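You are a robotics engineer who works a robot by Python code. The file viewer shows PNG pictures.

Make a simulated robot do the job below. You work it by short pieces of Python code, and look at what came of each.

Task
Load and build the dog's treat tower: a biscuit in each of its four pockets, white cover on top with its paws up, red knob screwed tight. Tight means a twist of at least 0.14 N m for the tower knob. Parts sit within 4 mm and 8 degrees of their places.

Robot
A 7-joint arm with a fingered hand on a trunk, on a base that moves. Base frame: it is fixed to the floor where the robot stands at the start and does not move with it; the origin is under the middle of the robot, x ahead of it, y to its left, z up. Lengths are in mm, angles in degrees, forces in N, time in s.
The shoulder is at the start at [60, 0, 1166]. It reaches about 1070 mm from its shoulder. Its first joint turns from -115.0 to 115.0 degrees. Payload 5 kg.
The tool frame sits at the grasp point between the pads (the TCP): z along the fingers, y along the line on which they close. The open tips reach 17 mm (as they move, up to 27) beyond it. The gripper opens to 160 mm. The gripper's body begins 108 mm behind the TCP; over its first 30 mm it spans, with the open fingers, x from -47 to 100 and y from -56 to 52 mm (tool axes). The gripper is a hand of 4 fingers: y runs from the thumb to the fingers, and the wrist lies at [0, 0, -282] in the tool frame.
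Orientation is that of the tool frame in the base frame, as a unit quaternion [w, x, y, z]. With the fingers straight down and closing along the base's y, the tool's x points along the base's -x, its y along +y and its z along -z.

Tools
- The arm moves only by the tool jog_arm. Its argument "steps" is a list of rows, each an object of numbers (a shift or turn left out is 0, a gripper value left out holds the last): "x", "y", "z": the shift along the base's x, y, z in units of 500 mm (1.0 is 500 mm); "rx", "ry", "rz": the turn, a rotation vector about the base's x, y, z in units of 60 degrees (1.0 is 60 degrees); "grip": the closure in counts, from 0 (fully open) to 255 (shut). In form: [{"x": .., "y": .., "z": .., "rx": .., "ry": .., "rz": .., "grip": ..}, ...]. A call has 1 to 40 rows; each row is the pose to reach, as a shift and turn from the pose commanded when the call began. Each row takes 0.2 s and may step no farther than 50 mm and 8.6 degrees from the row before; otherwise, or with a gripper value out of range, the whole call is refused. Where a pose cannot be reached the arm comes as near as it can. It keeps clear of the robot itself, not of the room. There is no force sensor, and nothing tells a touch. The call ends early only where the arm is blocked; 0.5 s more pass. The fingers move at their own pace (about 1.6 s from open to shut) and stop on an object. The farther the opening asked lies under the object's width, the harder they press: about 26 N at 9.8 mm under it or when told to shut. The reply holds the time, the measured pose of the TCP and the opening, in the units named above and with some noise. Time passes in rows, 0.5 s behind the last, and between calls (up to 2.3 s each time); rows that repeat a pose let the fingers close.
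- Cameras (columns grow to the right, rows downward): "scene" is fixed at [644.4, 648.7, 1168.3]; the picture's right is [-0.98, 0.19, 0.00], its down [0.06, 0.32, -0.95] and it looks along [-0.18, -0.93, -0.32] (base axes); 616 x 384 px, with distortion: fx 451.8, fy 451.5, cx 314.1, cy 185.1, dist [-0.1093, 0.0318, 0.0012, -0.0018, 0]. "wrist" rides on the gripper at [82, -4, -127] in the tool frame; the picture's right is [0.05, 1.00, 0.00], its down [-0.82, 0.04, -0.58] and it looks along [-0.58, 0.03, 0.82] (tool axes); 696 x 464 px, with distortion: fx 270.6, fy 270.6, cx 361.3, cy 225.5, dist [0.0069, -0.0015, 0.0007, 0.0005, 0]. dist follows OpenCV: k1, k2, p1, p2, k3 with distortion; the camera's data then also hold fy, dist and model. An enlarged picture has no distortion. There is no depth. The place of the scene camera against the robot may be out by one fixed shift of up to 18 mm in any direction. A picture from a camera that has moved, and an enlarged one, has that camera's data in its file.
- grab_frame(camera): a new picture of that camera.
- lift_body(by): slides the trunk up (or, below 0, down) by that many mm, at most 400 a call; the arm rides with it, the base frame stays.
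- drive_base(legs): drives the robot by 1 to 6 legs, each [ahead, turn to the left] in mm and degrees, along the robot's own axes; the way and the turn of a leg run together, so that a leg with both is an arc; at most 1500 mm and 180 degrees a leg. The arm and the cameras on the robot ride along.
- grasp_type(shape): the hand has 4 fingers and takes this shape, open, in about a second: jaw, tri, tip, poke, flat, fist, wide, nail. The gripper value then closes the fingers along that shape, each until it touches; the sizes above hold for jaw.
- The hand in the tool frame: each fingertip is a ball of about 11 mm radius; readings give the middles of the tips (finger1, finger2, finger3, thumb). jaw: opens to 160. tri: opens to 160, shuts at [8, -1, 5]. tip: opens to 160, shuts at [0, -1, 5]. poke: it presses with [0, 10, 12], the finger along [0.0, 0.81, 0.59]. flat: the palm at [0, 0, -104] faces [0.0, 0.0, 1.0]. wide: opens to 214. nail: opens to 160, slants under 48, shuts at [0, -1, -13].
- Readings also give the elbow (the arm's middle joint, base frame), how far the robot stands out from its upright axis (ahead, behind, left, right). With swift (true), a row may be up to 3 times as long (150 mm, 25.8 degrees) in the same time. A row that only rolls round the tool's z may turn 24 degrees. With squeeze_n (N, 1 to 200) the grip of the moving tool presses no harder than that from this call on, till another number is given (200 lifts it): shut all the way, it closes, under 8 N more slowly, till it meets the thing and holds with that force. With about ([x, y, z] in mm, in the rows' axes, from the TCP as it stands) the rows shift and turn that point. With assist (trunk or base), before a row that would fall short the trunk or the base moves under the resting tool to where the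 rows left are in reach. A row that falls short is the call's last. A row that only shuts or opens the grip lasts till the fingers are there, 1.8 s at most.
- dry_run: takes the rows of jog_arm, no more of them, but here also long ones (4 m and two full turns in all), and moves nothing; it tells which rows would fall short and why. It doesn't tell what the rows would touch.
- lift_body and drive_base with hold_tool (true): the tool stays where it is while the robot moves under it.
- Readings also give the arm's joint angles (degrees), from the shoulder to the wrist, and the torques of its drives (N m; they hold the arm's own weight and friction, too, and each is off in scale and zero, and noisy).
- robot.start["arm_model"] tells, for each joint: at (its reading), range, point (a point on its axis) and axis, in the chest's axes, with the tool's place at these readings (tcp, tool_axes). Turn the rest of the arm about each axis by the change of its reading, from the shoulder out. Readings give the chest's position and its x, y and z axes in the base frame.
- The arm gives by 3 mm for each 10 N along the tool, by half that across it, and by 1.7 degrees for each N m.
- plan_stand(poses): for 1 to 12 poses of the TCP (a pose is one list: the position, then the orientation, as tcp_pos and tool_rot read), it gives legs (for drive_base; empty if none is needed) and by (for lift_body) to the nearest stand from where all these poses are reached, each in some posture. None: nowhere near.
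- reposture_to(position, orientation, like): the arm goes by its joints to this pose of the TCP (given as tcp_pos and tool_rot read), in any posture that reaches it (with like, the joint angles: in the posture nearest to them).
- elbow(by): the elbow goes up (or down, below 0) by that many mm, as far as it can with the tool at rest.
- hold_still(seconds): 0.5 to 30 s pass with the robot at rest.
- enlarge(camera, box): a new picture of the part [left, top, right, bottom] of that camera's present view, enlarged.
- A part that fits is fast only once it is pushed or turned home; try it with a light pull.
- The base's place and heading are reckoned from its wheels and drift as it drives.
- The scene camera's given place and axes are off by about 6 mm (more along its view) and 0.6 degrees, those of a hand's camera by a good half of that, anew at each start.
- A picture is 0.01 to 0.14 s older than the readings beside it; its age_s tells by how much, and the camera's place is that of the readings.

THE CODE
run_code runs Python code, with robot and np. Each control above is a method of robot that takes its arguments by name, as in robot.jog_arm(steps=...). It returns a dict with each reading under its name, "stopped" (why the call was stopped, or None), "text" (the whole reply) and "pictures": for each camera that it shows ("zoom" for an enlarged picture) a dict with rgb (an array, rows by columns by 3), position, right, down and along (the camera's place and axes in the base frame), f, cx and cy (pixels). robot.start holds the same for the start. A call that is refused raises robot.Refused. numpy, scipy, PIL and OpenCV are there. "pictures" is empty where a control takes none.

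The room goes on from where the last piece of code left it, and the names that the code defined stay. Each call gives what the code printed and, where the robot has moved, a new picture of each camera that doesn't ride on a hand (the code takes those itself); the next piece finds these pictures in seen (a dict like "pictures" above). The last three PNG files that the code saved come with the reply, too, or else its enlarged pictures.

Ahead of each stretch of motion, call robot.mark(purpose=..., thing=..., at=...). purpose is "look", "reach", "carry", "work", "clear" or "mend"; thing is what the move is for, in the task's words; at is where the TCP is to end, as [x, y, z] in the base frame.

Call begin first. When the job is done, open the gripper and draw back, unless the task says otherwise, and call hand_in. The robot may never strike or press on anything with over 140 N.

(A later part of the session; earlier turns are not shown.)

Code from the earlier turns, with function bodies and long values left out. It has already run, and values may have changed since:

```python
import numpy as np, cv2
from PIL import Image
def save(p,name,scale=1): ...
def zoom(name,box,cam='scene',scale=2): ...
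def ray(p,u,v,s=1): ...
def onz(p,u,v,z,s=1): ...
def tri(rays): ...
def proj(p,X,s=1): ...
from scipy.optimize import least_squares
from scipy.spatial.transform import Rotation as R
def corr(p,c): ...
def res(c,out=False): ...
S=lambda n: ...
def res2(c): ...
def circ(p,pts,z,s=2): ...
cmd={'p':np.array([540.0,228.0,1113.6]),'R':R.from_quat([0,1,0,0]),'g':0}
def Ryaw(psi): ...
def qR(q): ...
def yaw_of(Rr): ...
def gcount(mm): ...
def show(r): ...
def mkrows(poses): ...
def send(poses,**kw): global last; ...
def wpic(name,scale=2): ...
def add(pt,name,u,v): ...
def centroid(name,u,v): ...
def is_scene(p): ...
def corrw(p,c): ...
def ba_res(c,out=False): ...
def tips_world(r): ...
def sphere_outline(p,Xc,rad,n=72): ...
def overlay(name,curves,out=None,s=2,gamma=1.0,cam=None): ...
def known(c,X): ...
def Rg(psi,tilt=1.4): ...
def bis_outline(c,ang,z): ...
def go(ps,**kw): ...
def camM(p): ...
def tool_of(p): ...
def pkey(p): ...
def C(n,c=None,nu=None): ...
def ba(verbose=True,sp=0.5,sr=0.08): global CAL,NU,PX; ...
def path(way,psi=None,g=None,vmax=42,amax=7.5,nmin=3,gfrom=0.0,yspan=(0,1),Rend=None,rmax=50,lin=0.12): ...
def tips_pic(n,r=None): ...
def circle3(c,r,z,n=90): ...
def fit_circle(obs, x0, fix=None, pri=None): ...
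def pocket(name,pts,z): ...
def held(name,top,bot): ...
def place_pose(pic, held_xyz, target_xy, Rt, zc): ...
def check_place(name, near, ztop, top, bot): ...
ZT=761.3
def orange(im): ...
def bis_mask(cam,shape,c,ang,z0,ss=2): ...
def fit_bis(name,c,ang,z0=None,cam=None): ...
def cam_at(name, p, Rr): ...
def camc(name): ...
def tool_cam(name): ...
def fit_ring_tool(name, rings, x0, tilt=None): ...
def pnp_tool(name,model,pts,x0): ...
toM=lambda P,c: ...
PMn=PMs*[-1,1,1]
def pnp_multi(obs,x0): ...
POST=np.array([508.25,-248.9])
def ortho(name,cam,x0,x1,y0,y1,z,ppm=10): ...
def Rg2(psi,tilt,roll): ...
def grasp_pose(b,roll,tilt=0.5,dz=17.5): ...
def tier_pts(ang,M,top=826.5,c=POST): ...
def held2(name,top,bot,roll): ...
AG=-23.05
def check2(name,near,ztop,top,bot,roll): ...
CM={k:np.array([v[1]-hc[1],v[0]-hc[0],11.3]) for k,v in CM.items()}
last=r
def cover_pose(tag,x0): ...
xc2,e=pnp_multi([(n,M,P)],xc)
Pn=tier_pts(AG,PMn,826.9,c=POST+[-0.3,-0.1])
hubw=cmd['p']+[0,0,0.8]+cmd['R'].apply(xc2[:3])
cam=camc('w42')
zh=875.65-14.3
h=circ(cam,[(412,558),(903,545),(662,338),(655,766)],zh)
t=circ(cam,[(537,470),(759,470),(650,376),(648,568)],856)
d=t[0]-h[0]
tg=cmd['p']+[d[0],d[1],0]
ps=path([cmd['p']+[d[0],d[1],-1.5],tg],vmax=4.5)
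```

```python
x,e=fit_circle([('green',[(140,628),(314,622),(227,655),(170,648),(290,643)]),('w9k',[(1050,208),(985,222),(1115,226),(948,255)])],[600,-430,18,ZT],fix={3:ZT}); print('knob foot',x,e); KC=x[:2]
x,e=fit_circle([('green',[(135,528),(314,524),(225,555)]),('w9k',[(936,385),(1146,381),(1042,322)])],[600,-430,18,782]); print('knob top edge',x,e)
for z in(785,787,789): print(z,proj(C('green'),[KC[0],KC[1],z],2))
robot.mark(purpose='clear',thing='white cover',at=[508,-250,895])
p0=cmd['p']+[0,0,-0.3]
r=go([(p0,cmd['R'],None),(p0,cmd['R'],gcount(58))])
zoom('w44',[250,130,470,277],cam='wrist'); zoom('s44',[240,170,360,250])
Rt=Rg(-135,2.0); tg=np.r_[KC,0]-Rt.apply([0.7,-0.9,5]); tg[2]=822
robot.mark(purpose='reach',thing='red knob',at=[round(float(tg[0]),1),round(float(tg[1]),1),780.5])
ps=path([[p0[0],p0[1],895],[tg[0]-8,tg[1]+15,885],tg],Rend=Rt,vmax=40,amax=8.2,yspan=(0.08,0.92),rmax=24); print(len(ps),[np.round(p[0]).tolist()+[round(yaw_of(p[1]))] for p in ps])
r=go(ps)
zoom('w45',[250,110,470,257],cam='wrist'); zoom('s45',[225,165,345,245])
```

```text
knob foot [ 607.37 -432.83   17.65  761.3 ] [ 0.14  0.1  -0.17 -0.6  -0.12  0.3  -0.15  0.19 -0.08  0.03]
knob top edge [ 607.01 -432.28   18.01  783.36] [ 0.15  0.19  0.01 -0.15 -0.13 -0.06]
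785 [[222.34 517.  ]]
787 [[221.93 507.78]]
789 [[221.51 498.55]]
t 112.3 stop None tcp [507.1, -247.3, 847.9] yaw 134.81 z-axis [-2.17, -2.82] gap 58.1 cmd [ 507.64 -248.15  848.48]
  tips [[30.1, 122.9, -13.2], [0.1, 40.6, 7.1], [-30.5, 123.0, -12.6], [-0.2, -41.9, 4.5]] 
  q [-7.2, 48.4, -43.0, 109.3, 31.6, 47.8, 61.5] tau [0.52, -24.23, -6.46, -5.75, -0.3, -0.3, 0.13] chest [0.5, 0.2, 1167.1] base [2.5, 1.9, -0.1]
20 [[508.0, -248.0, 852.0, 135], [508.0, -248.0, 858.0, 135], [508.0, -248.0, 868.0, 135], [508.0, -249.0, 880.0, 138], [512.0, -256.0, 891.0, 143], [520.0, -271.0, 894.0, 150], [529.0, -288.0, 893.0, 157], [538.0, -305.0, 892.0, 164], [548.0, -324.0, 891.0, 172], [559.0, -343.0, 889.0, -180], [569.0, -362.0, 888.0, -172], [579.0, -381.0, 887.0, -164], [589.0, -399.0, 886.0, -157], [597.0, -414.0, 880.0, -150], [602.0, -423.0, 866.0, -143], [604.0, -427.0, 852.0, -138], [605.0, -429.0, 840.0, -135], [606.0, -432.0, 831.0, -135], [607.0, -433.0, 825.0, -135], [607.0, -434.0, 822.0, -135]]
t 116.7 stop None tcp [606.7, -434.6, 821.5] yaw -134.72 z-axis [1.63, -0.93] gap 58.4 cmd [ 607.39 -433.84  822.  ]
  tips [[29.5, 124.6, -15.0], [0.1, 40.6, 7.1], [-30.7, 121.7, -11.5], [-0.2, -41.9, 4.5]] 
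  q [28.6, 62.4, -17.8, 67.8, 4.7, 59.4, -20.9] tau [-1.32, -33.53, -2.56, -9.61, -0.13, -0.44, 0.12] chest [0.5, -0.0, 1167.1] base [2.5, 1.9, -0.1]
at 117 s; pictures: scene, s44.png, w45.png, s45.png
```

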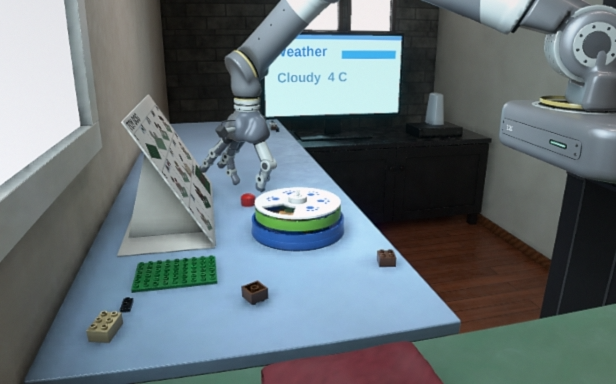

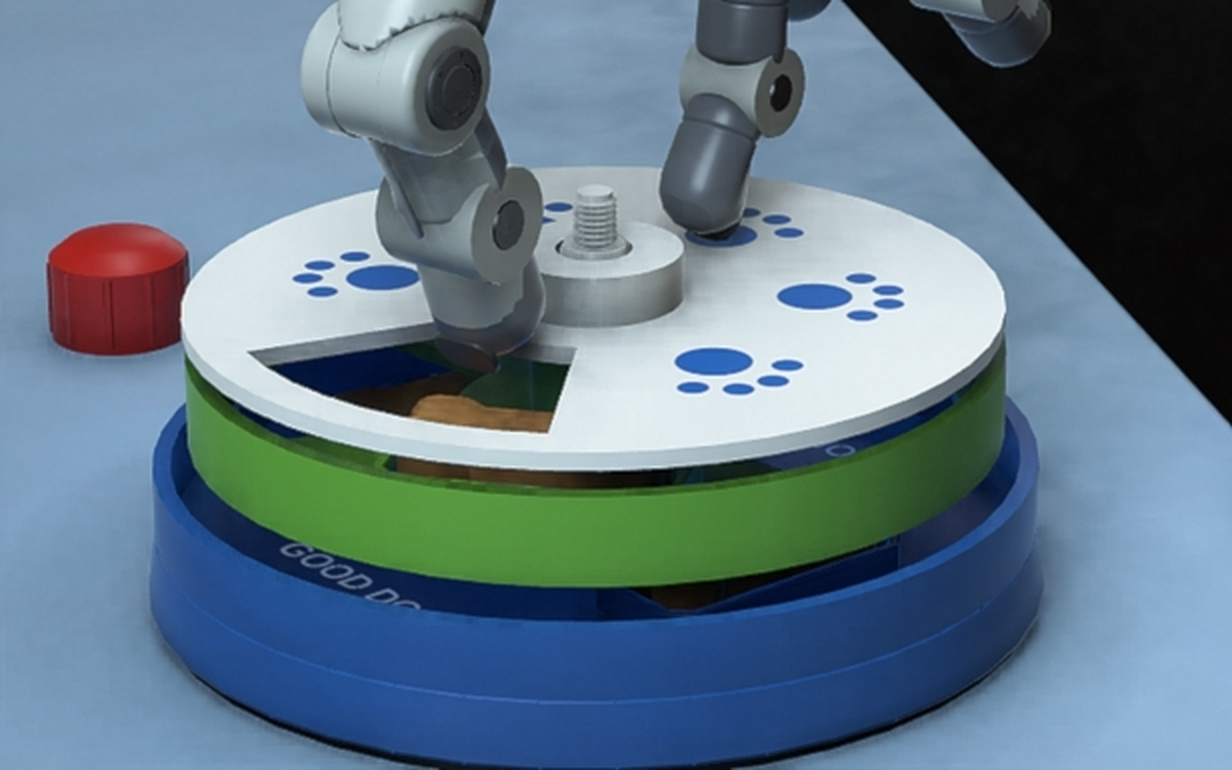

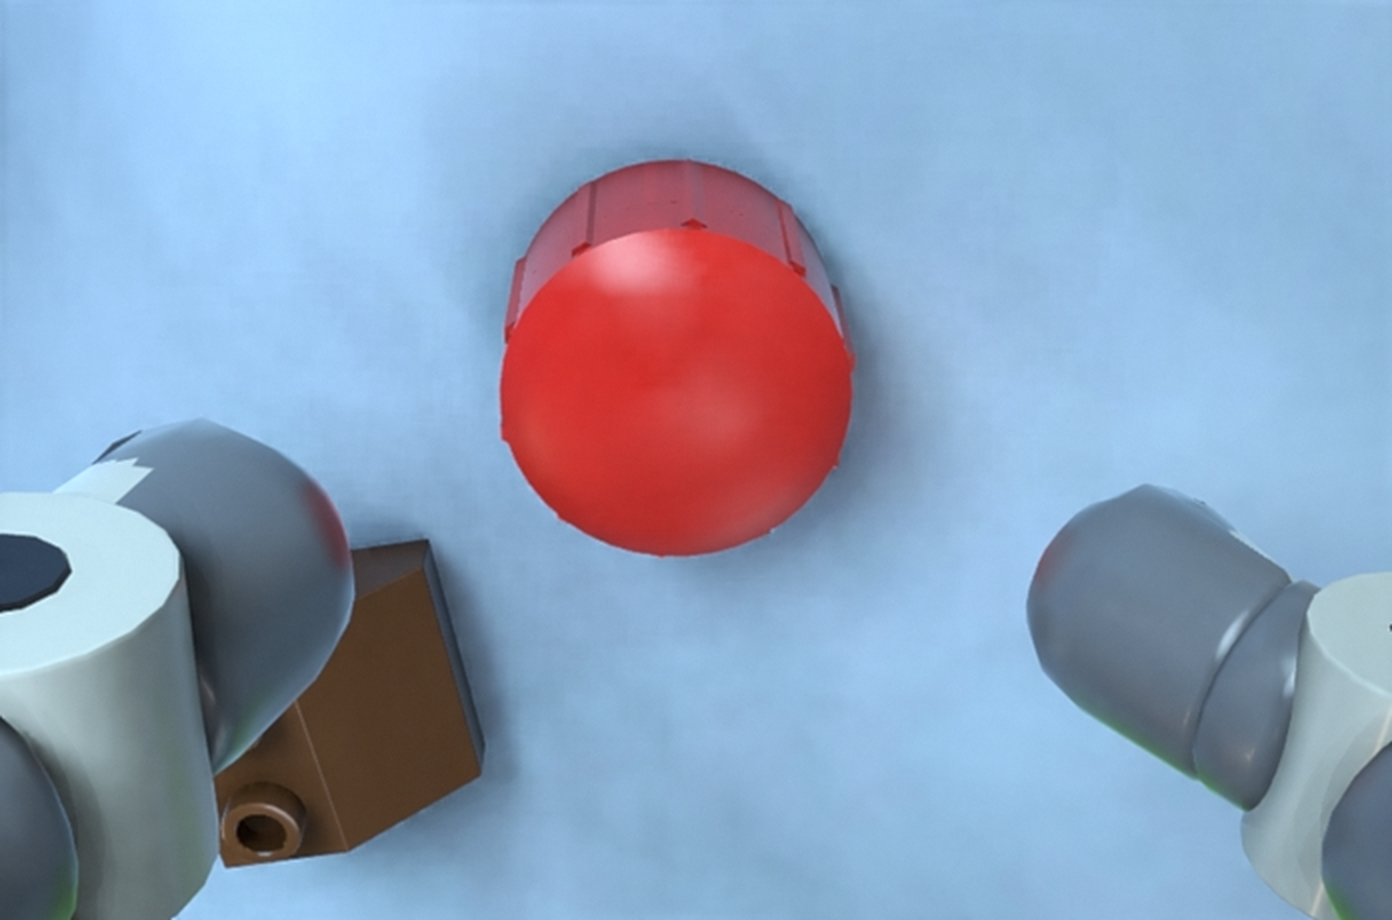

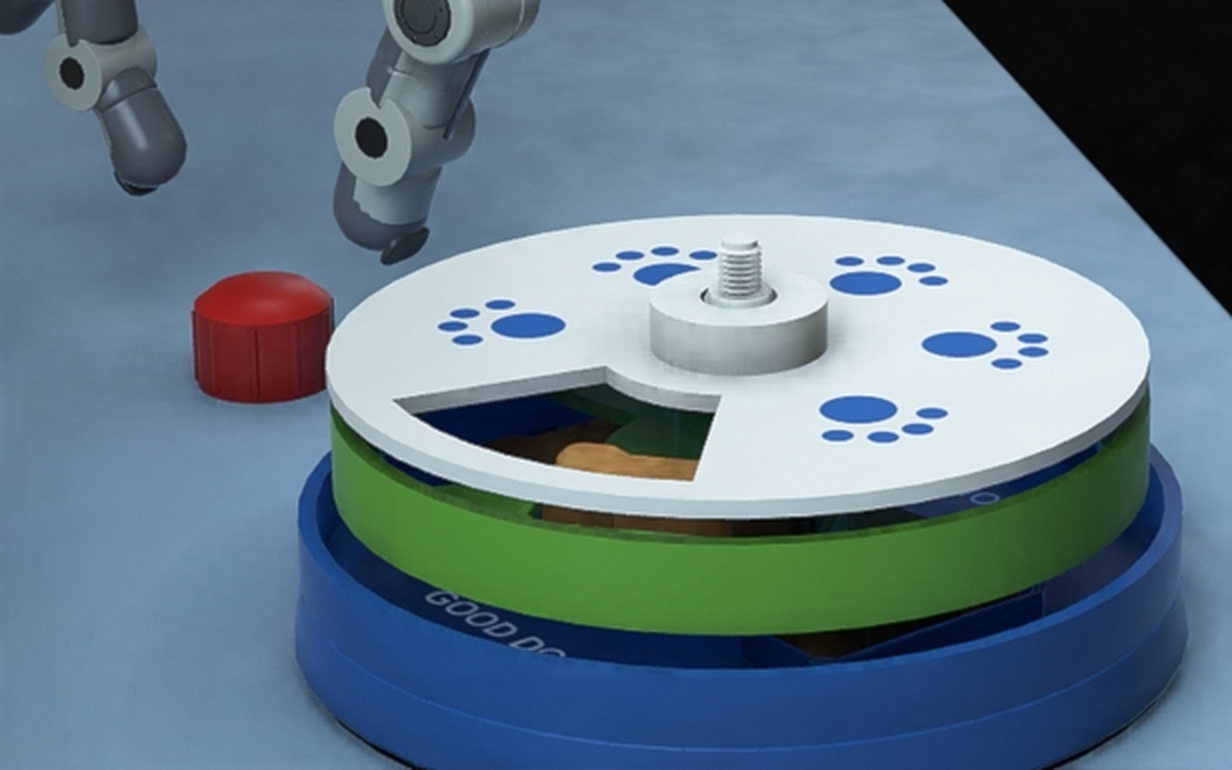

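```python
k=circ(camc('w45'),[(500,393),(852,385),(680,227),(676,556),(560,517),(835,463)],783.3); print(k)
Rt=cmd['R']; tg=np.r_[k[0],0]-Rt.apply([0.9,-1.2,5]); tg[2]=781.0; print(tg)
assert np.linalg.norm(tg[:2]-cmd['p'][:2])<5
ps=path([tg],vmax=12); ps+=[(tg,Rt,None),(tg,Rt,gcount(20))]
r=go(ps,squeeze_n=20)
zoom('w46',[250,130,470,277],cam='wrist'); zoom('s46',[210,165,300,225])
```

```text
(array([ 608.18, -431.68]), np.float64(18.0), array([-0.13, -0.08,  0.1 ,  0.04,  0.07, -0.  ]))
[ 608.26 -433.04  781.  ]
t 119.6 stop None tcp [608.5, -433.4, 781.6] yaw -135.09 z-axis [1.82, -1.11] gap 32.1 cmd [ 608.26 -433.04  781.  ]
  tips [[30.1, 113.8, -5.8], [0.4, 24.7, 6.4], [-30.3, 109.0, -3.3], [0.3, -27.2, 3.5]] 
  q [29.1, 66.3, -16.9, 66.5, 6.3, 56.0, -20.0] tau [-0.72, -33.23, -1.95, -9.45, -0.17, -0.19, -0.01] chest [0.5, 0.1, 1167.1] base [2.5, 1.9, -0.1]
at 120 s; pictures: scene, w46.png, s46.png
```

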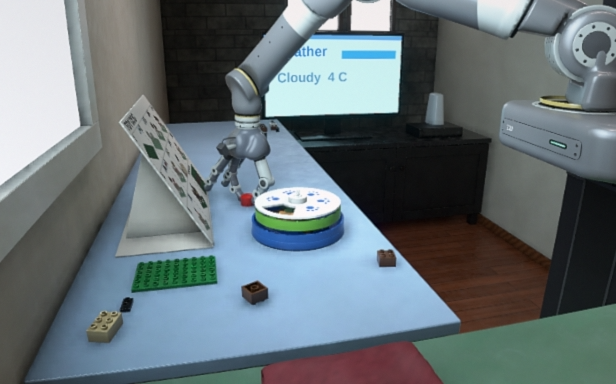

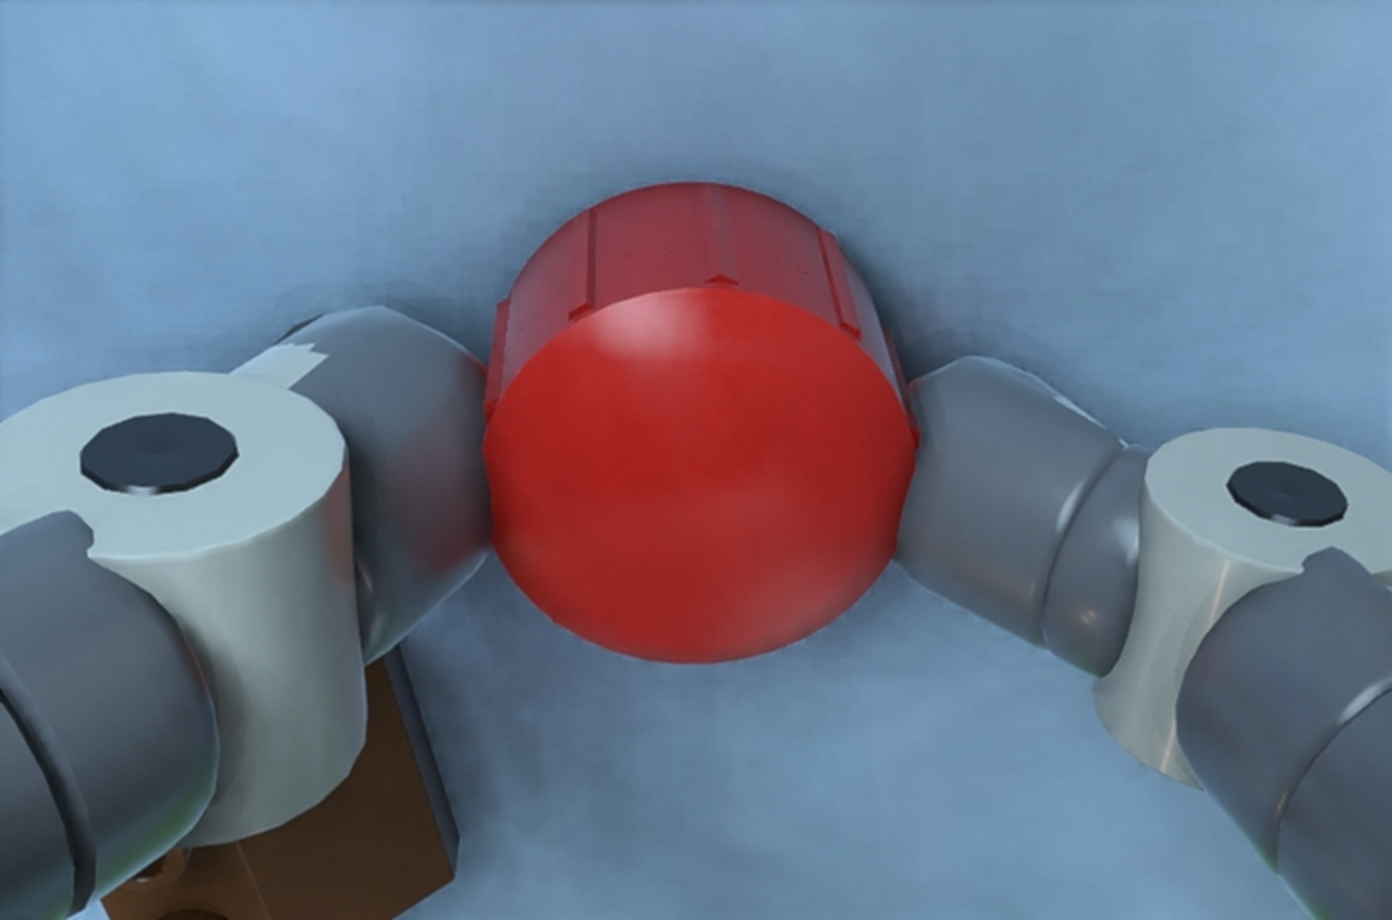

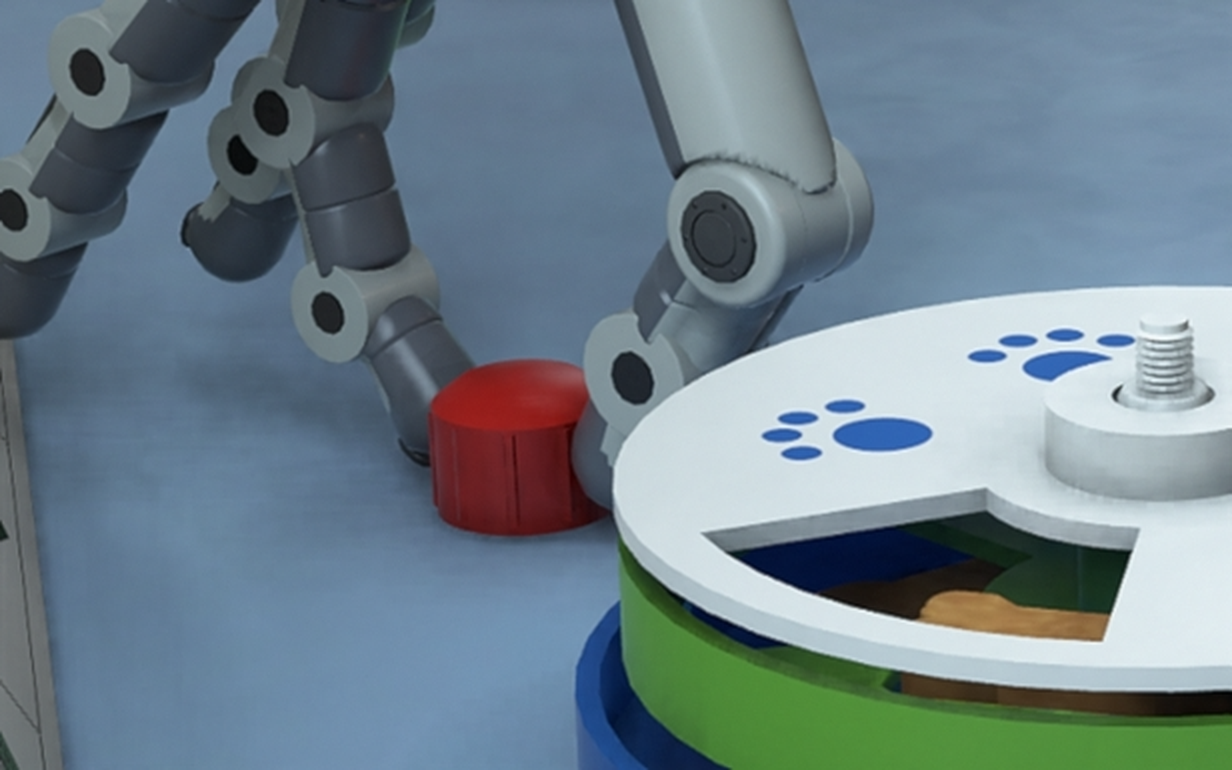

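```python
a=robot.start['pictures']['scene']['rgb']; b=seen['scene']['rgb']
crop=lambda im:np.array(Image.fromarray(im[85:270,105:265]).resize((640,740),Image.LANCZOS))
Image.fromarray(np.hstack([crop(a),crop(b)])).save('o1.png')
zoom('s47',[165,135,265,215]); wpic('w47')
print(tips_world(last))
print('stand earlier',onz(C('w9k'),1000,782,ZT,2),onz(C('w9k'),1392,445,ZT,2),onz(C('w9k'),990,808,ZT+4,2))
```

```text
[[ 709.92 -492.57  791.77]
 [ 626.41 -450.72  776.1 ]
 [ 663.85 -531.88  788.57]
 [ 589.63 -414.01  777.12]]
stand earlier [ 705.56 -612.07  761.3 ] [ 696.67 -447.22  761.3 ] [ 705.64 -616.48  765.3 ]
at 120 s; pictures: o1.png, s47.png, w47.png
```

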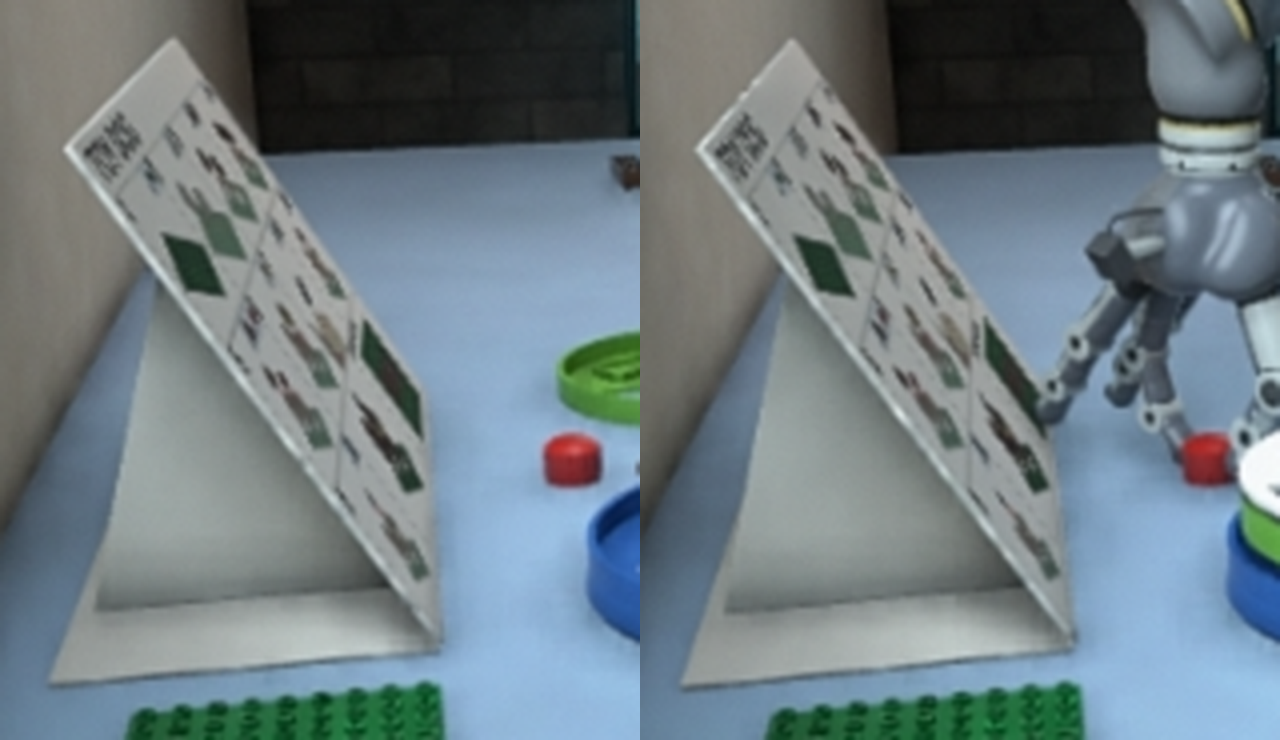

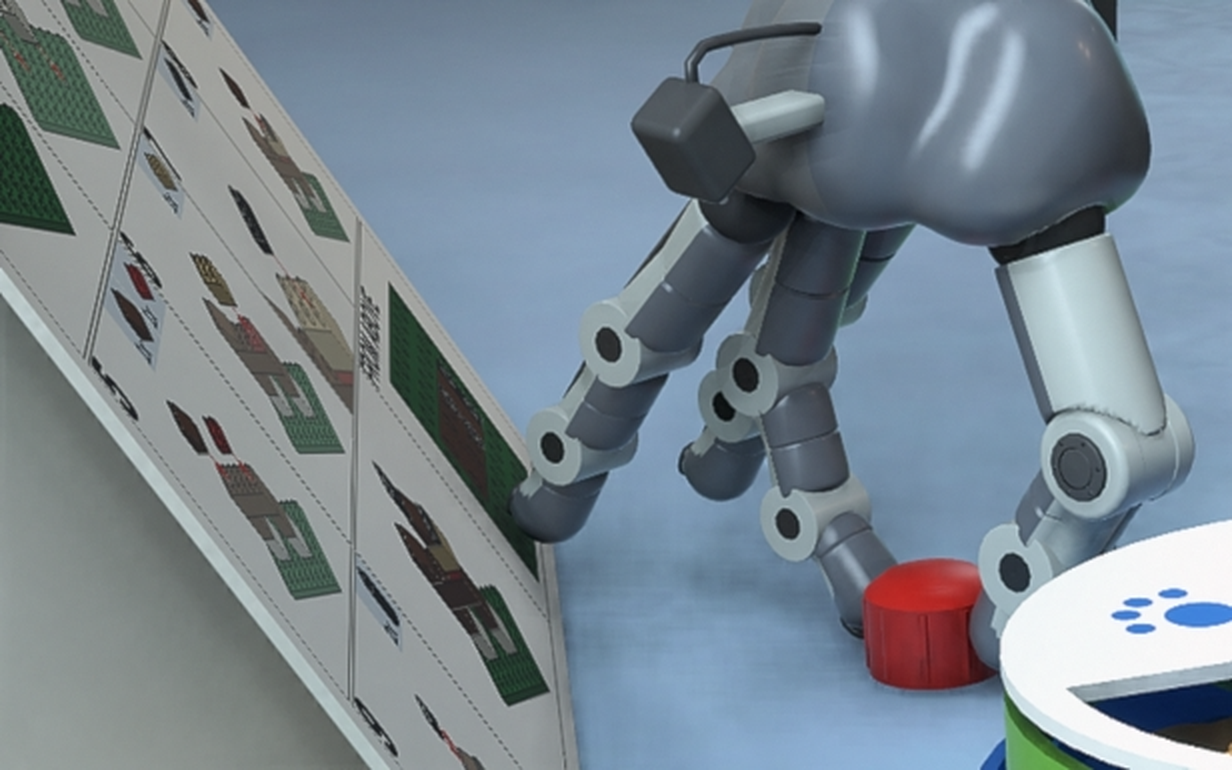

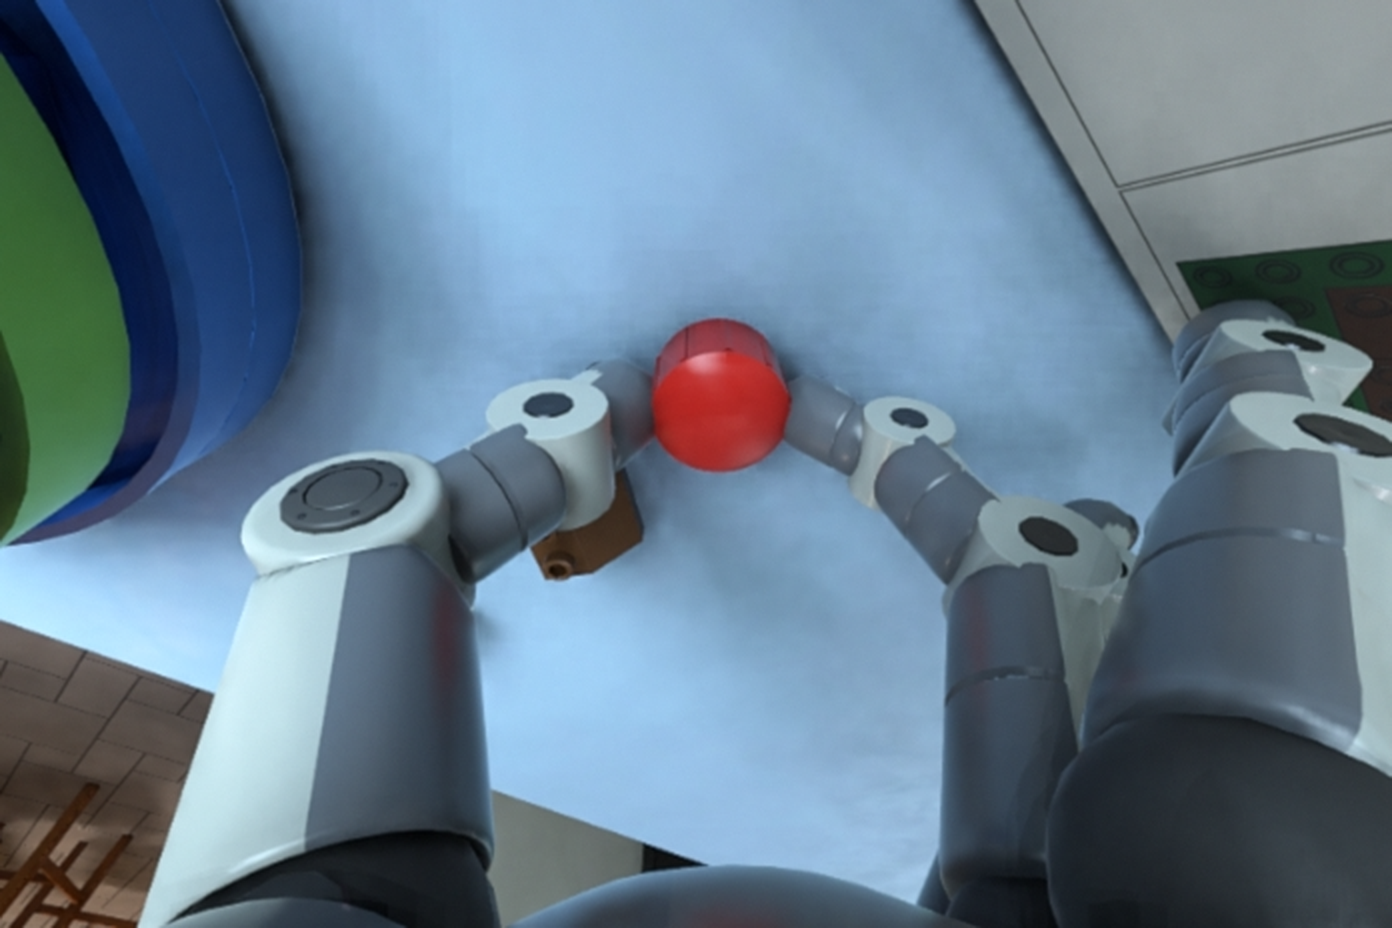

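```python
tl=R.from_euler('x',2,degrees=True)
xk,e=fit_ring_tool('w46',[(18,0,[(700,288),(697,662),(550,620),(860,603),(484,450)]),(17.7,22,[(697,181),(590,208),(820,228)])],[1,0,-1],tl); print(xk,e)
Rt=Rg(0,2.0)
bot=xk+tl.apply([0,0,22])
tg=np.r_[POST+[0.1,0.2],861.0]-Rt.apply(bot)-np.array([0,0,0.8]); print(tg)
robot.mark(purpose='carry',thing='red knob',at=[round(float(tg[0]),1),round(float(tg[1]),1),868.0])
p0=cmd['p'].copy()
ps=path([[p0[0]-4,p0[1]+2,900],[tg[0]+6,tg[1]-10,900],tg],Rend=Rt,vmax=36,amax=8.3,yspan=(0.1,0.98),rmax=40,lin=0.3); print(len(ps),[np.round(p[0]).tolist()+[round(yaw_of(p[1]))] for p in ps])
r=go(ps); print([l for l in r['text'].split('\n') if 'allow' in l])
zoom('w48',[250,130,470,277],cam='wrist'); zoom('s48',[255,160,345,218])
```

```text
[ 2.16  0.29 -1.59] [-1.06  1.98 -2.46 -1.27  2.72 -1.11 -1.35  2.56]
[ 510.51 -248.94  880.6 ]
26 [[608.0, -433.0, 785.0, -135], [608.0, -433.0, 792.0, -135], [608.0, -433.0, 799.0, -135], [607.0, -433.0, 808.0, -135], [607.0, -432.0, 819.0, -132], [607.0, -432.0, 831.0, -126], [606.0, -432.0, 844.0, -120], [606.0, -432.0, 858.0, -113], [605.0, -430.0, 874.0, -106], [601.0, -424.0, 888.0, -98], [595.0, -412.0, 897.0, -90], [587.0, -398.0, 900.0, -82], [579.0, -382.0, 900.0, -74], [572.0, -367.0, 900.0, -65], [564.0, -352.0, 900.0, -57], [556.0, -337.0, 900.0, -49], [549.0, -323.0, 900.0, -42], [542.0, -310.0, 900.0, -34], [536.0, -297.0, 900.0, -27], [530.0, -285.0, 900.0, -21], [524.0, -274.0, 900.0, -15], [520.0, -265.0, 900.0, -10], [516.0, -258.0, 896.0, -6], [513.0, -254.0, 890.0, -2], [512.0, -251.0, 884.0, 0], [511.0, -249.0, 881.0, 0]]
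t 125.1 stop None tcp [510.9, -249.0, 880.0] yaw 0.11 z-axis [-0.46, 2.18] gap 31.1 cmd [ 510.51 -248.94  880.6 ]
  tips [[29.9, 94.0, 5.2], [0.4, 24.7, 6.4], [-29.1, 93.3, 4.7], [0.3, -28.2, 4.1]] 
  q [40.7, 36.5, 13.3, 108.2, -21.4, 44.0, -123.4] tau [0.39, -25.46, 3.19, -7.06, 0.06, -0.12, 0.0] chest [0.5, 0.1, 1167.1] base [2.5, 1.9, -0.1]
["joints allow a turn about the tool's z of: [360.0, -70.0]"]
at 125 s; pictures: scene, w48.png, s48.png
```

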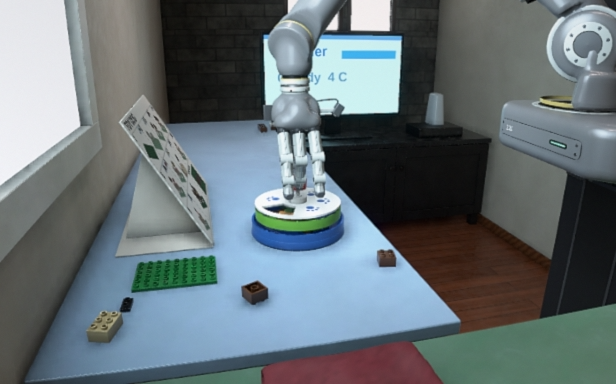

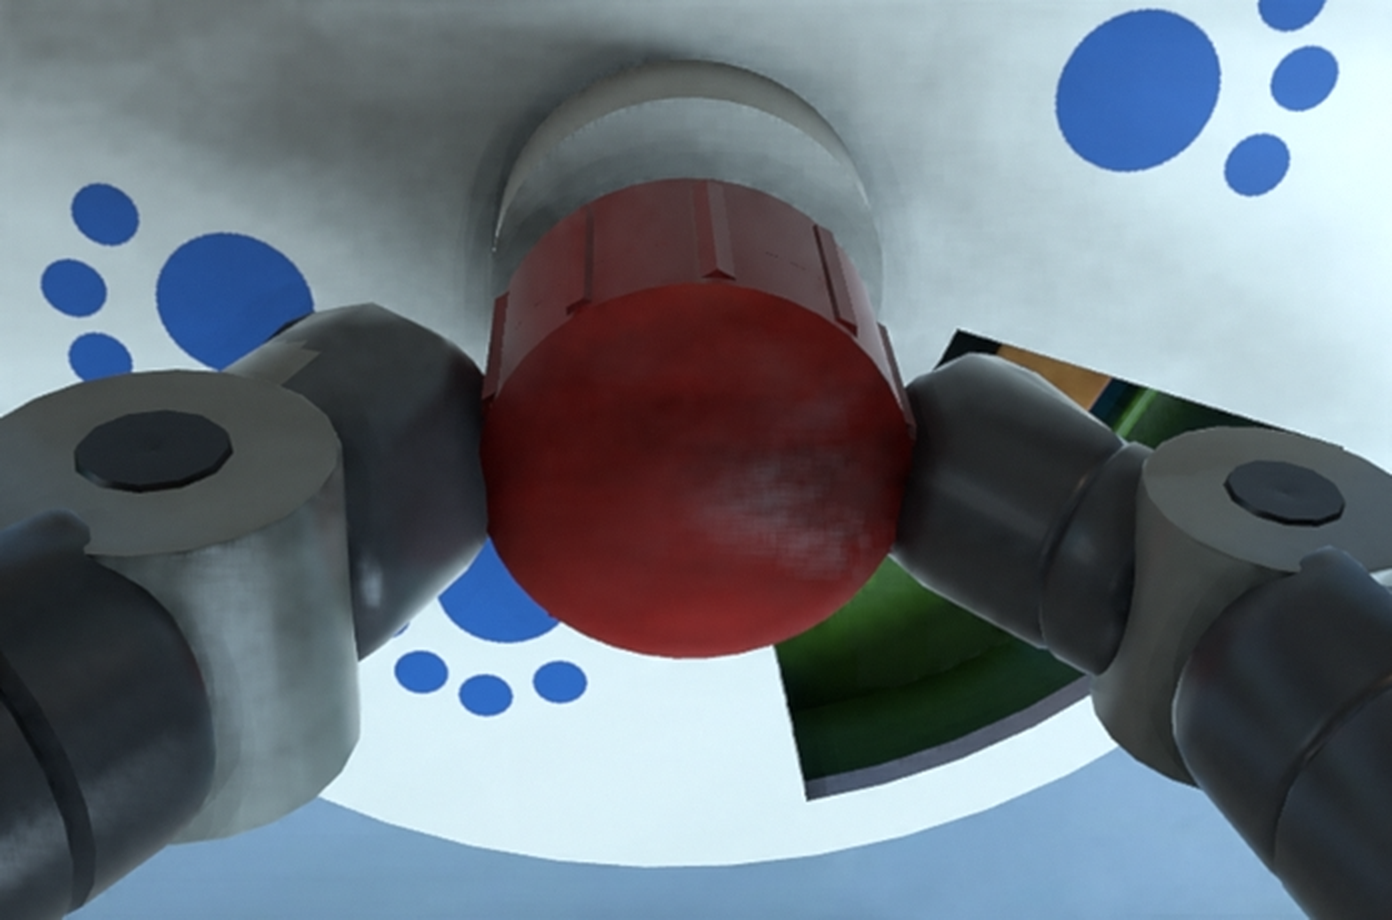

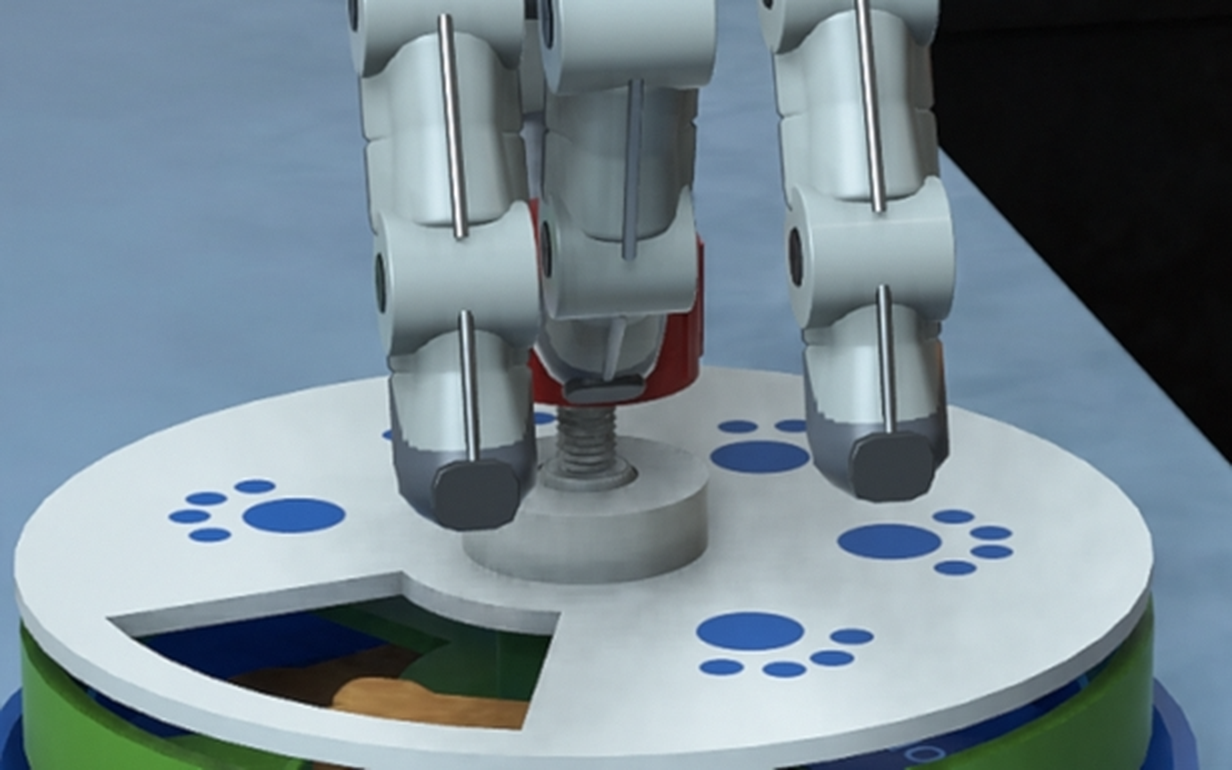

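```python
def fit_knob(name,top,foot,x0=(2,0,-1,2,0)):
    cam=tool_cam(name)
    def f(x):
        Rr=R.from_rotvec(np.radians([x[3],x[4],0])); r=[]
        for rad,dz,pts in((18,0,top),(17.8,22,foot)):
            uv=proj(cam,Rr.apply(circle3((0,0),rad,dz,360))+x[:3],2); a=uv[:-1];d=uv[1:]-a;L=np.linalg.norm(d,axis=1)
            for q in pts:
                t=np.clip(((q-a)*d).sum(1)/L**2,0,1); i=np.linalg.norm(a+d*t[:,None]-q,axis=1).argmin()
                r.append((d[i,0]*(q[1]-a[i,1])-d[i,1]*(q[0]-a[i,0]))/L[i])
        return np.r_[r,(x[3]-2)*0.7,x[4]*0.7]
    s=least_squares(f,np.array(x0,float)); return s.x,s.fun
xk5,e=fit_knob('w48',[(697,283),(694,658),(553,614),(852,600),(481,450),(540,345),(865,350)],[(697,178),(570,213),(800,210),(520,262),(860,275)]); print(xk5,e)
cam=camc('w48'); Rk=cmd['R']*R.from_rotvec(np.radians([xk5[3],xk5[4],0])); kb=cmd['p']+[0,0,0.8]+cmd['R'].apply(xk5[:3])+Rk.apply([0,0,22]); print('knob bottom',kb,np.degrees(Rk.as_matrix()[:2,2]))
# cover pose in this picture from paws/window
def cover_world(cam,obs,x0):
    def f(x):
        M=np.array([CM[k] for k,_ in obs]); P=tier_pts(x[2],M,x[3],x[:2]); return np.r_[(proj(cam,P,2)-np.array([u for _,u in obs])).ravel(),(x[3]-842.2)*2]
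    s=least_squares(f,x0); return s.x,s.fun
print(cover_world(cam,[('D',centroid('w48',1138,90)),('w3',(958,329)),('w1',(806,801))],[508,-249,40,842.2]))
print('hub',circ(cam,[(687,97),(520,185),(845,185),(494,250),(882,270)],842.2))
print('s: cover centre',cover_world(C('s48'),[('E',centroid('s48',750,630)),('D',centroid('s48',890,541)),('A',centroid('s48',294,515)),('C',centroid('s48',759,456)),('w1',(106,618)),('w2',(523,728)),('w4',(401,571)),('w3',(561,613))],[508,-249,40,842.2]))
overlay('s48',[circle3(POST,17.8,kb[2]),circle3(POST,8,843.5),circle3(POST,20,842.2)],out='o1')
```

```text
[ 2.15  0.18 -0.7   3.36 -0.01] [-1.24 -0.17  1.26 -1.38  0.78  0.24  1.49  0.8  -0.53  0.5  -1.49 -0.44
  0.96 -0.01]
knob bottom [ 508.37 -249.31  860.11] [ 0.01 -1.36]
(array([ 537.71, -222.34,   22.86,  803.26]), array([-34.08, -69.85,  72.18, 117.97, -36.24, -26.62, -77.87]))
hub (array([ 509.77, -248.92]), np.float64(19.8), array([ 0.26, -0.  , -0.5 , -0.07,  0.31]))
s: cover centre (array([ 508.49, -249.96,   41.79,  842.19]), array([ 1.91,  1.37,  1.32,  1.53,  0.31,  1.43, -3.19,  1.56, -0.68,
       -1.62, -1.54,  0.01,  0.65, -1.43,  1.13, -2.69, -0.03]))
at 125 s; pictures: o1.png
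```

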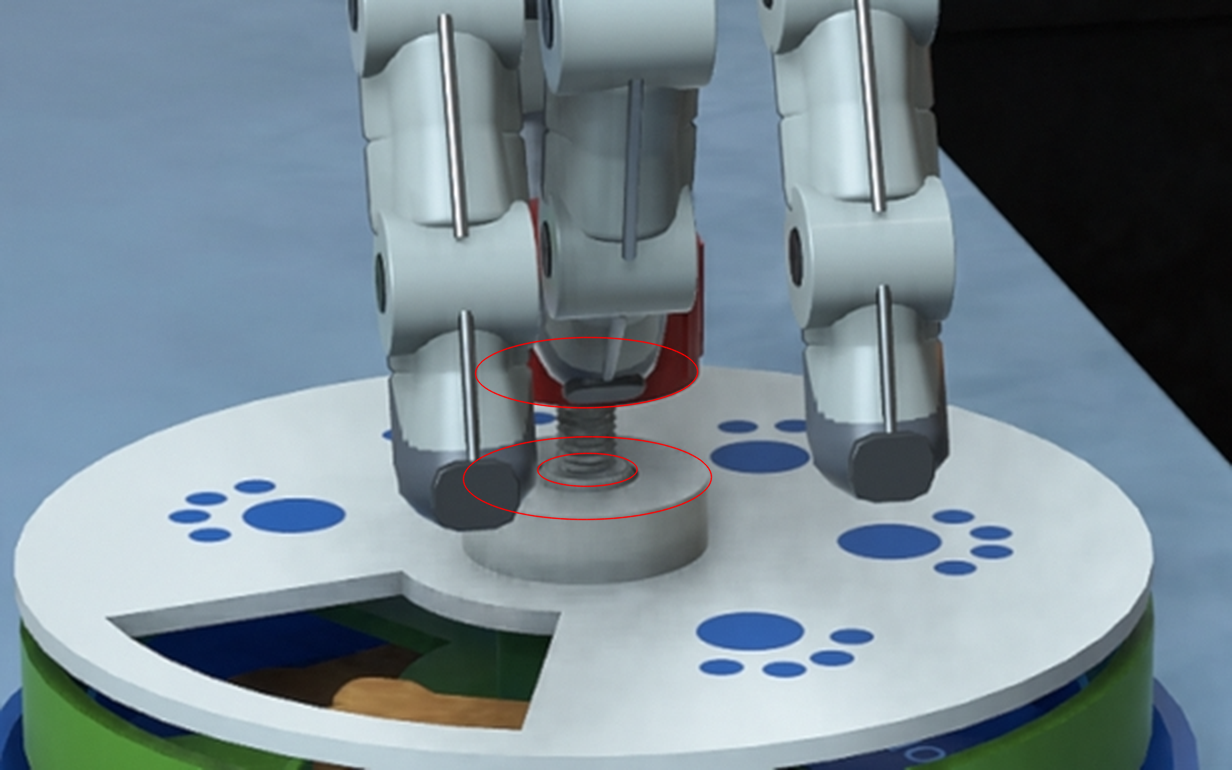

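```python
print(cover_world(cam,[('E',centroid('w48',1138,90)),('w3',(958,329)),('w1',(806,801))],[508,-249,40,842.2]))
Rt=Rg(0,3.0); Rk5=R.from_rotvec(np.radians([xk5[3],xk5[4],0])); botk=xk5[:3]+Rk5.apply([0,0,22])
AX=np.array([508.6,-248.9])
def knob_pose(psi,zb,tilt=3.0):
    Rt=Rg(psi,tilt); return np.r_[AX,zb]-Rt.apply(botk)-[0,0,0.8],Rt
ps=[(*knob_pose(0,z),None) for z in(859.3,857.5,855,852.5,850.5,849.5)]
r=go(ps)
zoom('w49',[250,130,470,277],cam='wrist'); zoom('s49',[255,160,345,218])
overlay('s49',[circle3(POST,17.8,849.5),circle3(POST,20,842.2)],out='o1')
```

```text
(array([ 509.64, -249.  ,   41.79,  842.9 ]), array([ 1.03,  0.7 , -1.81, -0.1 ,  0.82, -1.02,  1.4 ]))
t 126.8 stop None tcp [510.6, -248.2, 872.7] yaw -0.00 z-axis [-0.11, 2.98] gap 31.6 cmd [ 510.74 -248.9   869.99]
  tips [[29.9, 95.2, 5.5], [0.4, 24.7, 6.4], [-29.5, 94.8, 3.9], [-0.4, -27.4, 2.8]] 
  q [41.4, 37.8, 13.7, 107.8, -20.9, 43.3, -123.9] tau [-0.17, -21.94, 2.42, -5.76, -0.22, -0.37, 0.03] chest [0.1, 0.4, 1167.2] base [2.5, 1.9, -0.1]
at 127 s; pictures: scene, w49.png, s49.png, o1.png
```

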